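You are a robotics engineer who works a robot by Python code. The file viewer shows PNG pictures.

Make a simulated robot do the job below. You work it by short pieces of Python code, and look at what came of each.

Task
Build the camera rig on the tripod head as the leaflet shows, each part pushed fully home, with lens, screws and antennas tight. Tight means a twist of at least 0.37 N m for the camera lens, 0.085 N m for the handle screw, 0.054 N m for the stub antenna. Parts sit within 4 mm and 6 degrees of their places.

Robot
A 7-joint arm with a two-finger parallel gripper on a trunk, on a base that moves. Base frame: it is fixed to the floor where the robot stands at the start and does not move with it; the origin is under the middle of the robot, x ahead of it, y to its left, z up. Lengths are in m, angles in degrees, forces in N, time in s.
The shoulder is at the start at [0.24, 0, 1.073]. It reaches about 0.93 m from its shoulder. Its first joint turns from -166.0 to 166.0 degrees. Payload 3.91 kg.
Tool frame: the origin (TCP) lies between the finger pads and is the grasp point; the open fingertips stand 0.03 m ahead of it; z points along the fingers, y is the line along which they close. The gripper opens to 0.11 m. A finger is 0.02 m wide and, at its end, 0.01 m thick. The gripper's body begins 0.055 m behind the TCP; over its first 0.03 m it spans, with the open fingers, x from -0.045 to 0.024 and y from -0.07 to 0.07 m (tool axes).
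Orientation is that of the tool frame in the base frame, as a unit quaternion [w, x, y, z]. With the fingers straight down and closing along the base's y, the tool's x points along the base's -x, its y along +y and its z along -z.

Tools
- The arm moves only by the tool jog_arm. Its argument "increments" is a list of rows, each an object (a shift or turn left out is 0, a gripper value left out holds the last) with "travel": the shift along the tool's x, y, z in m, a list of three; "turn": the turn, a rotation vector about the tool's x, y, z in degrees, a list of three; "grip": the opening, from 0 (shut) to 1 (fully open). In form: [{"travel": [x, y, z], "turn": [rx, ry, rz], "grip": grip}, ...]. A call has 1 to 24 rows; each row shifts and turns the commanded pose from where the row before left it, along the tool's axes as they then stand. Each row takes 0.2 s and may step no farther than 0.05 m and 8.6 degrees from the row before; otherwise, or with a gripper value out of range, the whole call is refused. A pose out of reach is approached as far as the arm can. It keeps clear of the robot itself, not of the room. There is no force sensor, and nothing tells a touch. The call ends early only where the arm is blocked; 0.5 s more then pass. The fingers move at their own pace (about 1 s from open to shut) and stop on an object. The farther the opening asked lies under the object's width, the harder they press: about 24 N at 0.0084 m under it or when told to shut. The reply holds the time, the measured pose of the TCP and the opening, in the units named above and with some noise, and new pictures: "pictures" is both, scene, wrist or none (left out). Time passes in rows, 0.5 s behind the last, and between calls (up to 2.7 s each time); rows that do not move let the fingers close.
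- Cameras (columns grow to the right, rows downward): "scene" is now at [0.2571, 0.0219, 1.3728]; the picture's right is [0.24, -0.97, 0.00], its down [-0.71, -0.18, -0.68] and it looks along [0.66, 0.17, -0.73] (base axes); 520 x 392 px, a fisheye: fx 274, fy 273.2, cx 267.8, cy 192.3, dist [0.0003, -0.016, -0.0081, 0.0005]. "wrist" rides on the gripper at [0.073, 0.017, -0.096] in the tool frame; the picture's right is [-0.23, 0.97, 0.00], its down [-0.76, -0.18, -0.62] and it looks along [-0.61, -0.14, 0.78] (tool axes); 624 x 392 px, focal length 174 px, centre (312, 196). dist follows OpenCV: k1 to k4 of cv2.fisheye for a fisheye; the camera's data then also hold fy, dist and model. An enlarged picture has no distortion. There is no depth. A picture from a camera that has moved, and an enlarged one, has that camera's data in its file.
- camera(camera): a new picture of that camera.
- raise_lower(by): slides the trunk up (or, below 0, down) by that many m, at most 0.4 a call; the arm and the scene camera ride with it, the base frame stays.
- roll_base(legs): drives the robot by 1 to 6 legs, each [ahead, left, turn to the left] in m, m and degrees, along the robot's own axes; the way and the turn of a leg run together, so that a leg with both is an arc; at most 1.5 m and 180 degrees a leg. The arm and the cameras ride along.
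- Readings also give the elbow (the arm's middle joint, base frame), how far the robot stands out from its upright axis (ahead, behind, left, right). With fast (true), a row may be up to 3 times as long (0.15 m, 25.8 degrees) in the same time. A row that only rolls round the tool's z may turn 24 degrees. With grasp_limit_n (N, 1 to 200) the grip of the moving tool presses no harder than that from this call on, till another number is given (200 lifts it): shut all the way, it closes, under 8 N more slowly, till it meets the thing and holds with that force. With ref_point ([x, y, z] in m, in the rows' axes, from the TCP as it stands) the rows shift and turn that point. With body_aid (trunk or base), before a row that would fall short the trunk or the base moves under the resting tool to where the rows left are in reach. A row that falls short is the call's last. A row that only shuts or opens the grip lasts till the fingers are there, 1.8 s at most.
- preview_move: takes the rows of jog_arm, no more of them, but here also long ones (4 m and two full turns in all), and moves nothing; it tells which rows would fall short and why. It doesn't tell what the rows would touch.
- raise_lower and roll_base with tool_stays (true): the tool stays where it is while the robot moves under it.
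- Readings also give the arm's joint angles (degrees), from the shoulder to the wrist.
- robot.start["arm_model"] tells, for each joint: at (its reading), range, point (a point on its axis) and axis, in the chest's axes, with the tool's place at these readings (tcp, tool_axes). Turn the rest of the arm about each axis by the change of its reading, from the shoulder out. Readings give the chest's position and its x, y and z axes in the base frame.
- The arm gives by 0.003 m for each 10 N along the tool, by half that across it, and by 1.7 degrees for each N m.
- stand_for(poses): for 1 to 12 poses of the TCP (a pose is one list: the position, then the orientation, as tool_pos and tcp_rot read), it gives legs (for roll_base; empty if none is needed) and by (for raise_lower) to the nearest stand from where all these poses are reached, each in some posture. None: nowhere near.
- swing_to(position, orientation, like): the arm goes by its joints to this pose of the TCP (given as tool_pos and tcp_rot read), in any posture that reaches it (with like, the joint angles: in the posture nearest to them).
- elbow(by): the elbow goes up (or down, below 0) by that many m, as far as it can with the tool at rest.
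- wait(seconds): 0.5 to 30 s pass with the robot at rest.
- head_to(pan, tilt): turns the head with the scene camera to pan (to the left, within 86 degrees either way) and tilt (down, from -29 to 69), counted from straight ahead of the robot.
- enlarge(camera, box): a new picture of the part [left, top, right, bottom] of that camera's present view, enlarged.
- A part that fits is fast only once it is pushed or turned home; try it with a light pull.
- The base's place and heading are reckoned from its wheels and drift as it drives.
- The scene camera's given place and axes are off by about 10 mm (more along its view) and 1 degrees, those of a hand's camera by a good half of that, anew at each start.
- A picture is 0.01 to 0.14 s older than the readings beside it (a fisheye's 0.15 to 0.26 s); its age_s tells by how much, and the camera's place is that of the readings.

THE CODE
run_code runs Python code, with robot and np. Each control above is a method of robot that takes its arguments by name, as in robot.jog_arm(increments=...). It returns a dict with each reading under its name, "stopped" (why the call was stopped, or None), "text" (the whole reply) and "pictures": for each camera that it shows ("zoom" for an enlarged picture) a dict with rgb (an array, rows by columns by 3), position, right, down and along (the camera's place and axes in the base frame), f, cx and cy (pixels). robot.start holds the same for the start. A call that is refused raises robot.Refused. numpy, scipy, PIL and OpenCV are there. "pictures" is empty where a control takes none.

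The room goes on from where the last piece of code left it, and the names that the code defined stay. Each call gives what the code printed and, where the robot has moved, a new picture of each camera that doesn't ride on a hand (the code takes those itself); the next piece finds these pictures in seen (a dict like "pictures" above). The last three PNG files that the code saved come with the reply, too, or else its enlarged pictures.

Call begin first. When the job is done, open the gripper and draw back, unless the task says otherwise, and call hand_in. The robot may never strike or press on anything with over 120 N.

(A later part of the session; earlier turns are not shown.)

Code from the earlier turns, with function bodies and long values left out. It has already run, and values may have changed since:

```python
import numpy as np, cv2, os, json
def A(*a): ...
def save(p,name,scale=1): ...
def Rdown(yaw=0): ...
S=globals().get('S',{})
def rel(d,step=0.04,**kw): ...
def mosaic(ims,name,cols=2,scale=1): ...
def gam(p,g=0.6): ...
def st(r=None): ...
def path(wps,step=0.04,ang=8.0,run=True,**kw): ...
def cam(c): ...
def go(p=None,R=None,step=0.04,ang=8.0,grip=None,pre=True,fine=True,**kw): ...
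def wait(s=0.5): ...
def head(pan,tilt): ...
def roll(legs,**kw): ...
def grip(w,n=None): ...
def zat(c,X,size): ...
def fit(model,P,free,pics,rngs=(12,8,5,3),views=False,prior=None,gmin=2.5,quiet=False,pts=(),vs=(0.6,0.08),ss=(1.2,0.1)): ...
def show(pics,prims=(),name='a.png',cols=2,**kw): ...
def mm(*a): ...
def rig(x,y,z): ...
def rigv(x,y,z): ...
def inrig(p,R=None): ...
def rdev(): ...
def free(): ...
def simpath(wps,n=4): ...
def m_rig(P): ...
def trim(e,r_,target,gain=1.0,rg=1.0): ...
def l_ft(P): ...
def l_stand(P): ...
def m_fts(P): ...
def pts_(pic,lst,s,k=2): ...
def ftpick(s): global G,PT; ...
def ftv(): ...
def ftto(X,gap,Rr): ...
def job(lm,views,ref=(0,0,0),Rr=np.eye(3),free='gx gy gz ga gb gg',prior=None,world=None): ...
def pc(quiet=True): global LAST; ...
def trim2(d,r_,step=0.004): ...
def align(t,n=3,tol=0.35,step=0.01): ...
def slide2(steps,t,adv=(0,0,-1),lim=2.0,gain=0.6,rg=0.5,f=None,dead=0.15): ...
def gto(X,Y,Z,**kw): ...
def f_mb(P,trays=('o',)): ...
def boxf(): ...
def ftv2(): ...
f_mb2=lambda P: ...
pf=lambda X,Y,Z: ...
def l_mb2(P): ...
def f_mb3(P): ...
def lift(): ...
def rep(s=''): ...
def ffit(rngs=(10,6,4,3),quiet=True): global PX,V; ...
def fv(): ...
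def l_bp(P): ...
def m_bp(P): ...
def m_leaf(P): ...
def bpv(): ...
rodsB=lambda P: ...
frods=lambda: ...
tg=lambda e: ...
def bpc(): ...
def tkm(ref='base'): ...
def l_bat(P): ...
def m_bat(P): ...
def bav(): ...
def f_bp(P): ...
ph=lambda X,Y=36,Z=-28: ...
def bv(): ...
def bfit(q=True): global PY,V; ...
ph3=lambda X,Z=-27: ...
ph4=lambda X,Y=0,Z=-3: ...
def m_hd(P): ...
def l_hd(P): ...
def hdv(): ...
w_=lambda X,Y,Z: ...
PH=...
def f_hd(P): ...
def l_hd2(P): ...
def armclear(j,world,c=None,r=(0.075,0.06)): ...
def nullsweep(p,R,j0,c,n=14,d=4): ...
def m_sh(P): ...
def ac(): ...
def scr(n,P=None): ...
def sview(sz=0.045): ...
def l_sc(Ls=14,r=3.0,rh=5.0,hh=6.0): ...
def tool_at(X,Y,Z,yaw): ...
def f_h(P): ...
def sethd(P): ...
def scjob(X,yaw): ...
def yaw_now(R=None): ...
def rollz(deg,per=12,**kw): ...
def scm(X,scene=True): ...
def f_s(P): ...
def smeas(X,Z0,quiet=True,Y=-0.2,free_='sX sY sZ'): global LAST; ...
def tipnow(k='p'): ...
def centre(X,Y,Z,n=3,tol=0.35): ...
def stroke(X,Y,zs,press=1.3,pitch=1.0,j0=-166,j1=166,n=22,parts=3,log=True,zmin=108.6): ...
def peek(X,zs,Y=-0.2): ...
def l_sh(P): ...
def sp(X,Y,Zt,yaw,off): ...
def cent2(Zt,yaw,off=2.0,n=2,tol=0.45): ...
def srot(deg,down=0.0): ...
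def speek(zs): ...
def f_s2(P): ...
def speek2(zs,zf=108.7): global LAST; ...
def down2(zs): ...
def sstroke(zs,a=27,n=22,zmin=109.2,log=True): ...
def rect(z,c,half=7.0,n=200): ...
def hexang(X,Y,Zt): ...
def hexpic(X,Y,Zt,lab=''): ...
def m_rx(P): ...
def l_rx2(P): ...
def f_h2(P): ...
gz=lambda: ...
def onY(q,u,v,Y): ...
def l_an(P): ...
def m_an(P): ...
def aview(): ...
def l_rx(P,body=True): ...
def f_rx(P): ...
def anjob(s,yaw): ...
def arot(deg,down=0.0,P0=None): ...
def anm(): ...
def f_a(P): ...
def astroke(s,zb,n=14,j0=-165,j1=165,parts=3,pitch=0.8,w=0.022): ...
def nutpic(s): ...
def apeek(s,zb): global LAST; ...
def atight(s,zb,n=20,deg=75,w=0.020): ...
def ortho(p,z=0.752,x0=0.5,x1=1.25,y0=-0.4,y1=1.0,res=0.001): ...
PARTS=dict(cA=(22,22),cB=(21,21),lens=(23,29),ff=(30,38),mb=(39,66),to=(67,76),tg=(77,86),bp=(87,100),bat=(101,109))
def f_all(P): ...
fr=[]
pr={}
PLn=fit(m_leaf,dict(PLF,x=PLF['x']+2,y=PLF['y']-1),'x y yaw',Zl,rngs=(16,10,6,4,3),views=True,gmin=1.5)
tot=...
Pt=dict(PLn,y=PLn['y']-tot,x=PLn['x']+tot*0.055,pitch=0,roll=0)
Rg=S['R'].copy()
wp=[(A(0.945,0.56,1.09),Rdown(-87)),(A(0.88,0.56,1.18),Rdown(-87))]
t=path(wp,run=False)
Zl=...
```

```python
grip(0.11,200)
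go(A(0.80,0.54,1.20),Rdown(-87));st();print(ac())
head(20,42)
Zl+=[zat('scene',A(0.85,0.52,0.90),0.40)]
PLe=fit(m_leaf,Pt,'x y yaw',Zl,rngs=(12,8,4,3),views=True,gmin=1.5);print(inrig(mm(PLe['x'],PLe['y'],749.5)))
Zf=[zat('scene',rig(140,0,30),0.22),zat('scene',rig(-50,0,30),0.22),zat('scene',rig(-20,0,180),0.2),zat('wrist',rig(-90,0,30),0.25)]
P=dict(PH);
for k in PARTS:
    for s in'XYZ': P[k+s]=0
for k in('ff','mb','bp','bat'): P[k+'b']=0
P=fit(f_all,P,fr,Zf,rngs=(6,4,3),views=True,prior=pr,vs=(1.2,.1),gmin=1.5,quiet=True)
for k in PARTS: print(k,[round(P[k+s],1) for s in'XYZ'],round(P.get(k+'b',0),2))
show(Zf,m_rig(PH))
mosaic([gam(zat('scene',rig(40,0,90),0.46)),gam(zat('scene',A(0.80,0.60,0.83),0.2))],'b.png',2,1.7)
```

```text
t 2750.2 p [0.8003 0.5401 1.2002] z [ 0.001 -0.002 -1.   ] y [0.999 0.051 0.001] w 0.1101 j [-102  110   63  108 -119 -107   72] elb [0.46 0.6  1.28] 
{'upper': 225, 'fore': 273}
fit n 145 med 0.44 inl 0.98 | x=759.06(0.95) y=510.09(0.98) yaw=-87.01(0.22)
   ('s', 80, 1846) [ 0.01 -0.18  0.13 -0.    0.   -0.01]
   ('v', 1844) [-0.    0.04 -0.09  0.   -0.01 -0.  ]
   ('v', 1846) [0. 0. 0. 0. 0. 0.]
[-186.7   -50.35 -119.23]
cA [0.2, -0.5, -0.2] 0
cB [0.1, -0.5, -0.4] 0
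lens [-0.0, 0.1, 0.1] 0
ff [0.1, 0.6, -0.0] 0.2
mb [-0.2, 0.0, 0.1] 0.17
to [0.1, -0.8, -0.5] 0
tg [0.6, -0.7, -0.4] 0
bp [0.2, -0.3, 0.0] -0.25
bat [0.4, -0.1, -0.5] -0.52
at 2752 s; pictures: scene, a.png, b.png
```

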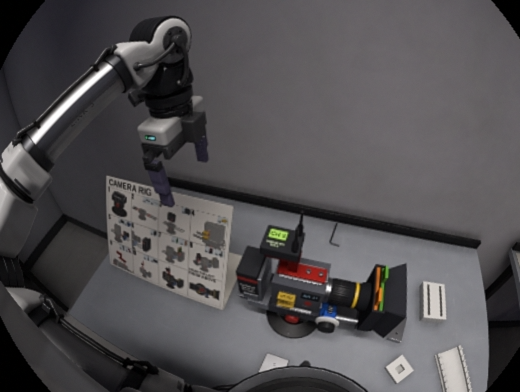

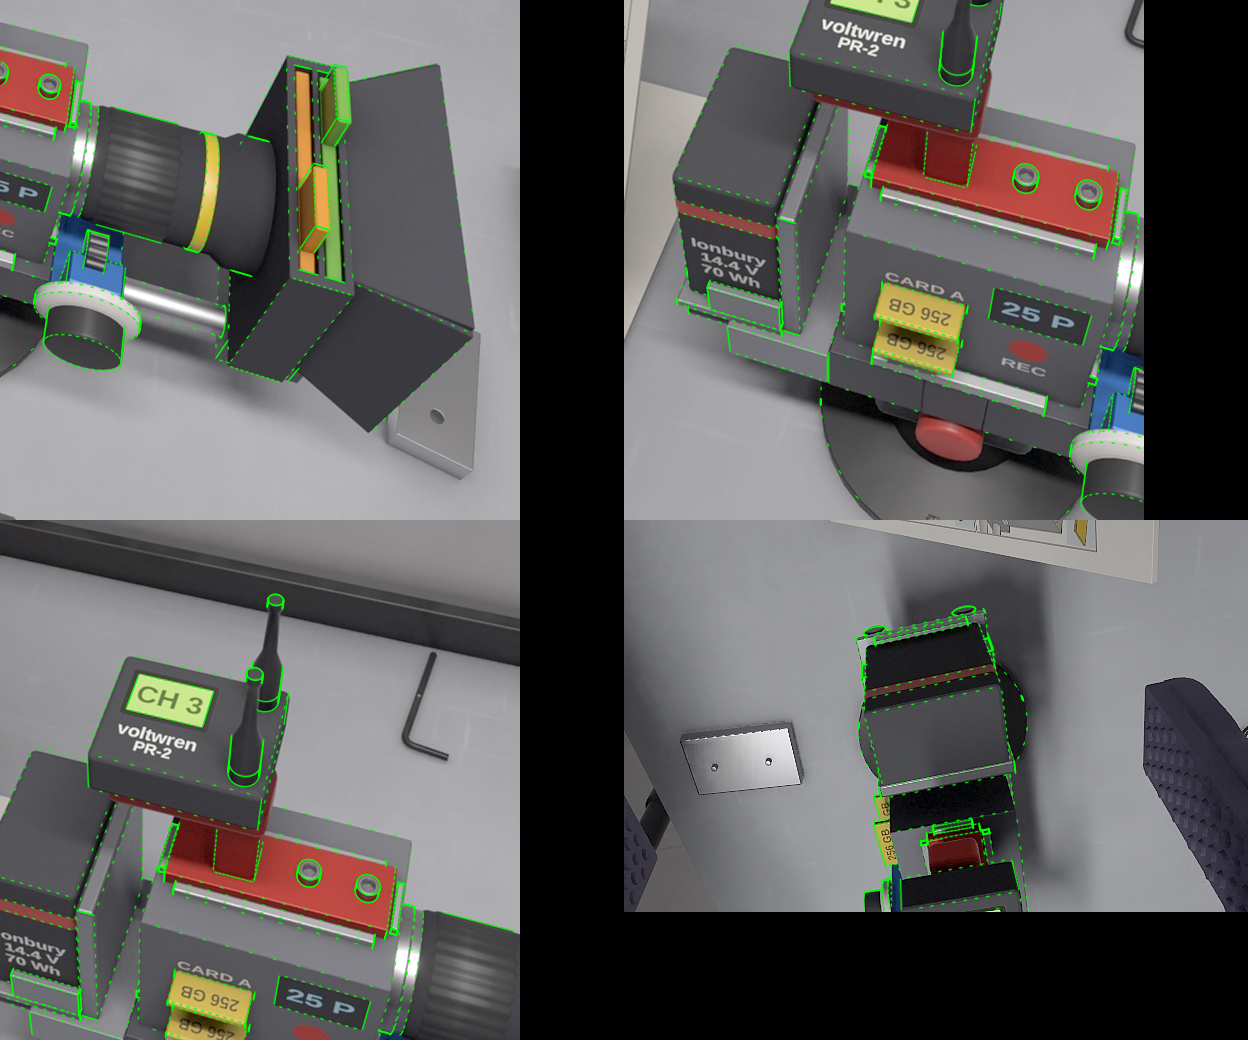

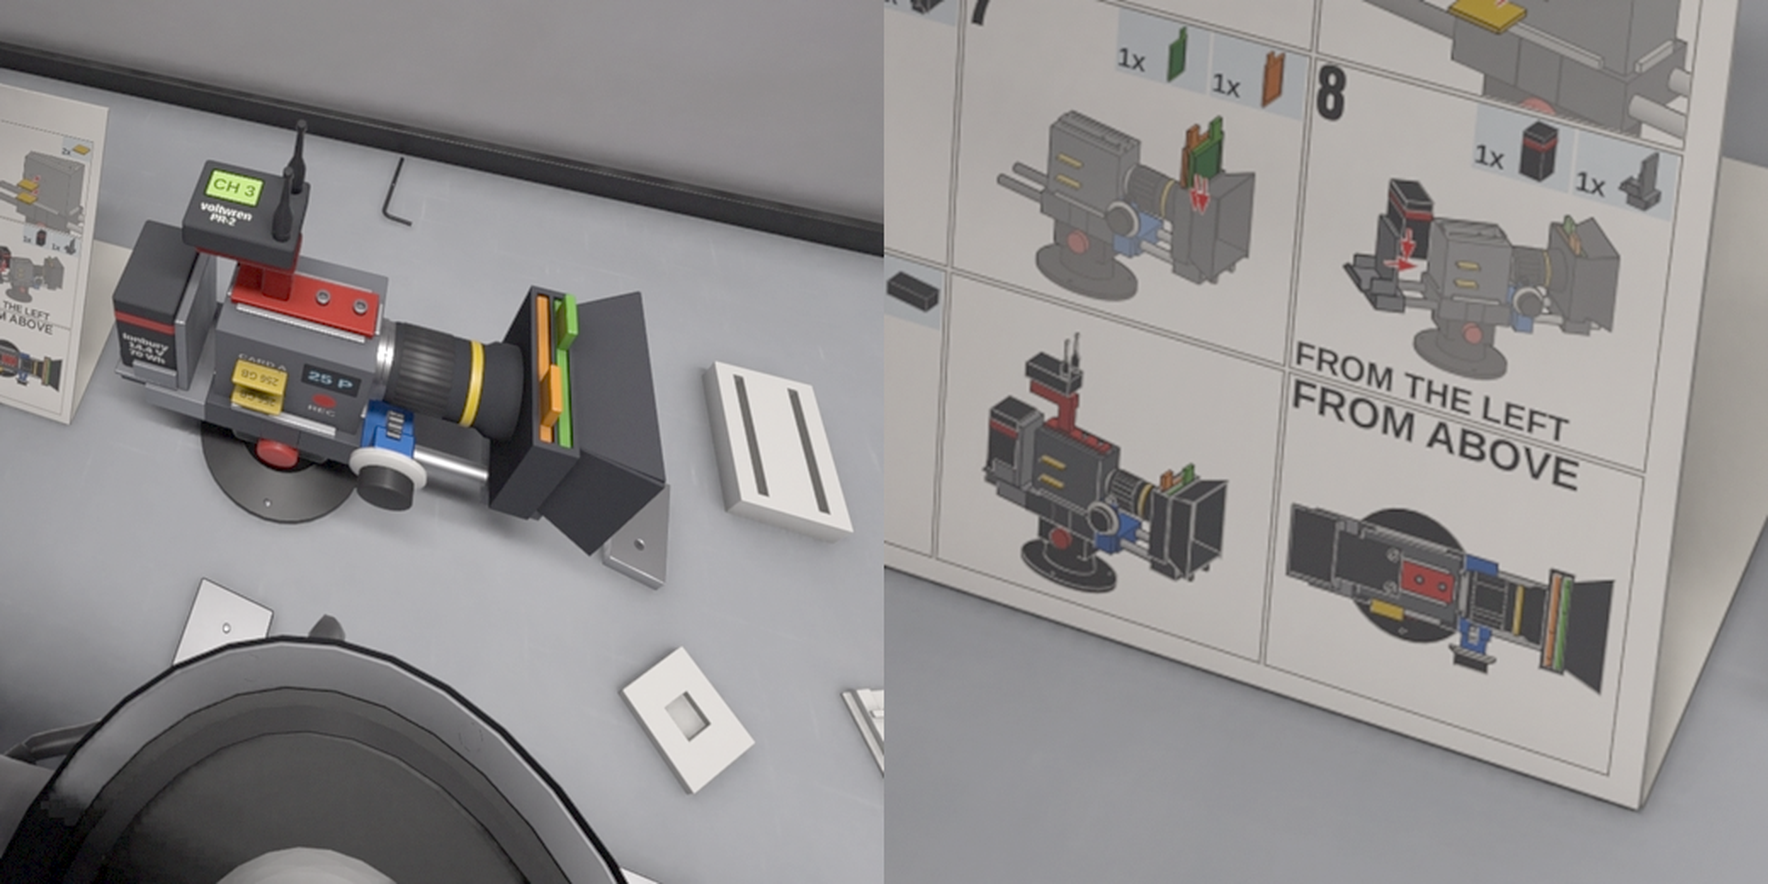

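```python
roll([[-0.085,0,0]]);wait(10);st();print(ac())
head(12,42)
Z=[zat('scene',rig(40,0,90),0.46),zat('wrist',rig(20,0,80),0.45)]
P1=fit(m_rig,PH,'x y z yaw',Z,rngs=(20,12,8,4,3),prior=dict(z=.7,yaw=.5),views=True,gmin=1.5)
show(Z[:1],m_rig(P1),scale=1.6);save(gam(cam('scene')),'b.png',2)
```

```text
None []
base [0.1806, 0.2651, 0.8]
t 2764.2 p [0.7184 0.5401 1.1998] z [ 0.002 -0.004 -1.   ] y [0.999 0.05  0.002] w 0.1101 j [-102  110   63  108 -119 -107   72] elb [0.38 0.6  1.28] 
{'upper': 307, 'fore': 290}
fit n 4372 med 0.34 inl 0.9 | x=819.16(0.63) y=327.20(0.70) z=868.89(0.49) yaw=-86.89(0.08)
   ('s', 82, 1847) [-0.4   0.36  0.67  0.03  0.    0.02]
   ('v', 1847) [ 0.1  -0.09 -0.29 -0.01  0.01 -0.  ]
at 2766 s; pictures: scene, a.png, b.png
```

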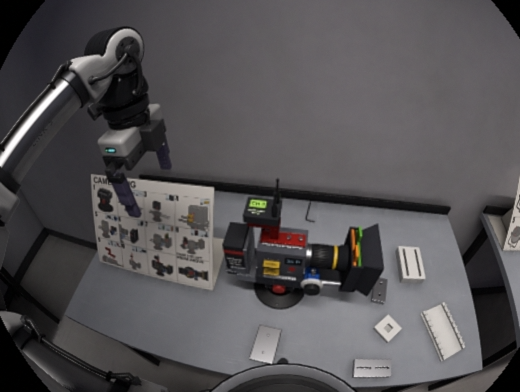

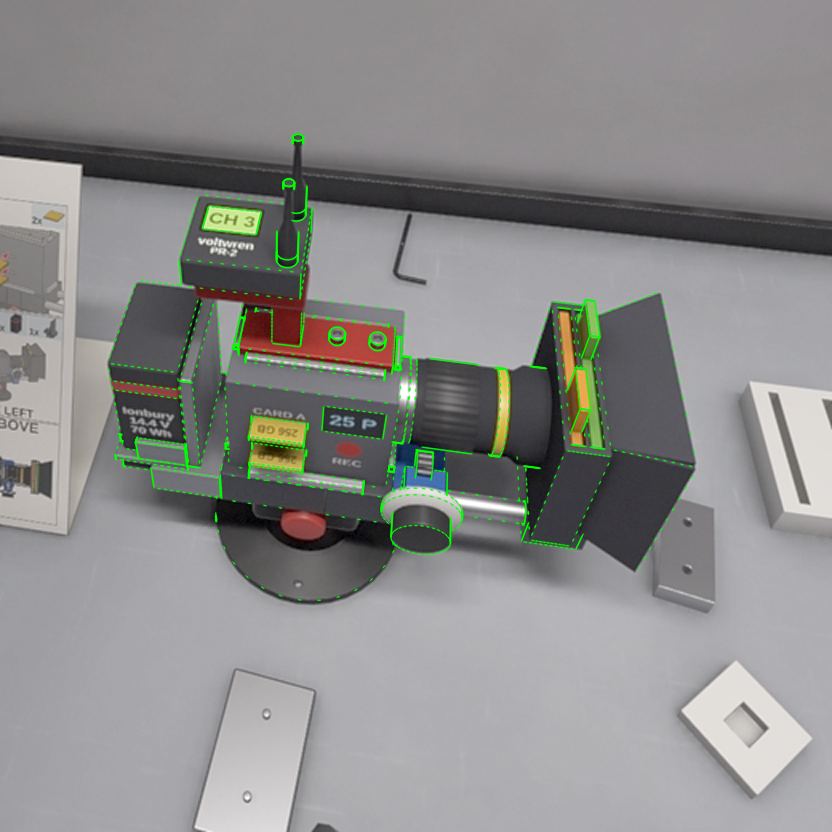

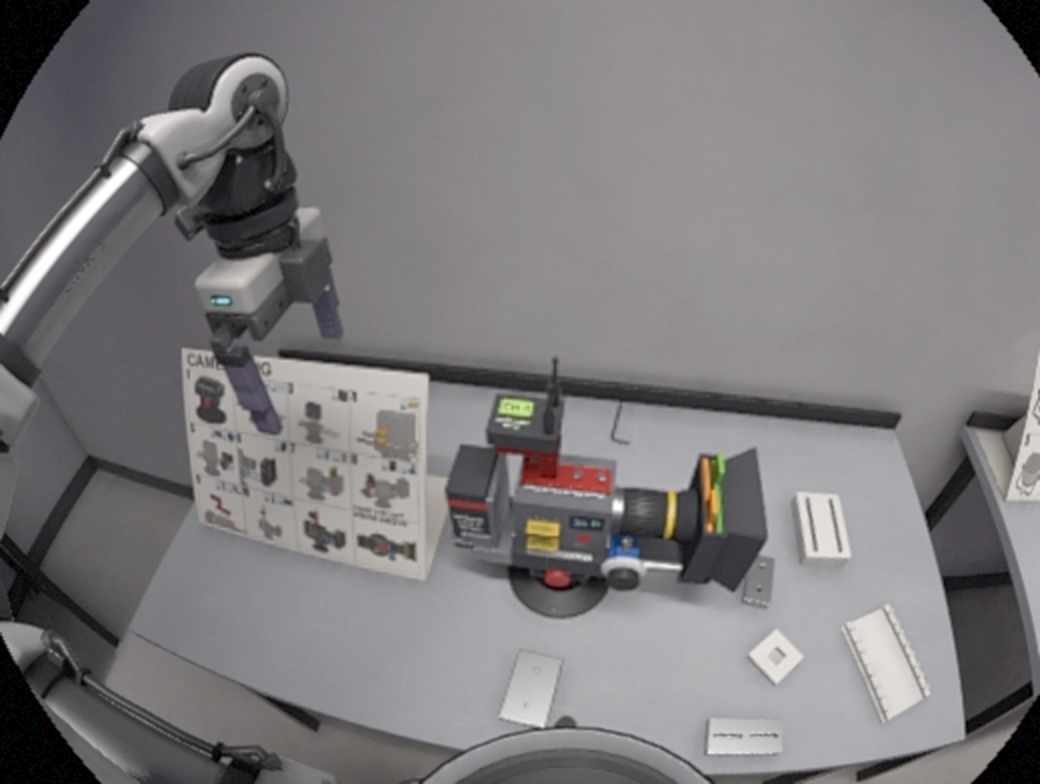

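Request:
hand_in()

```text
Handed in.
```

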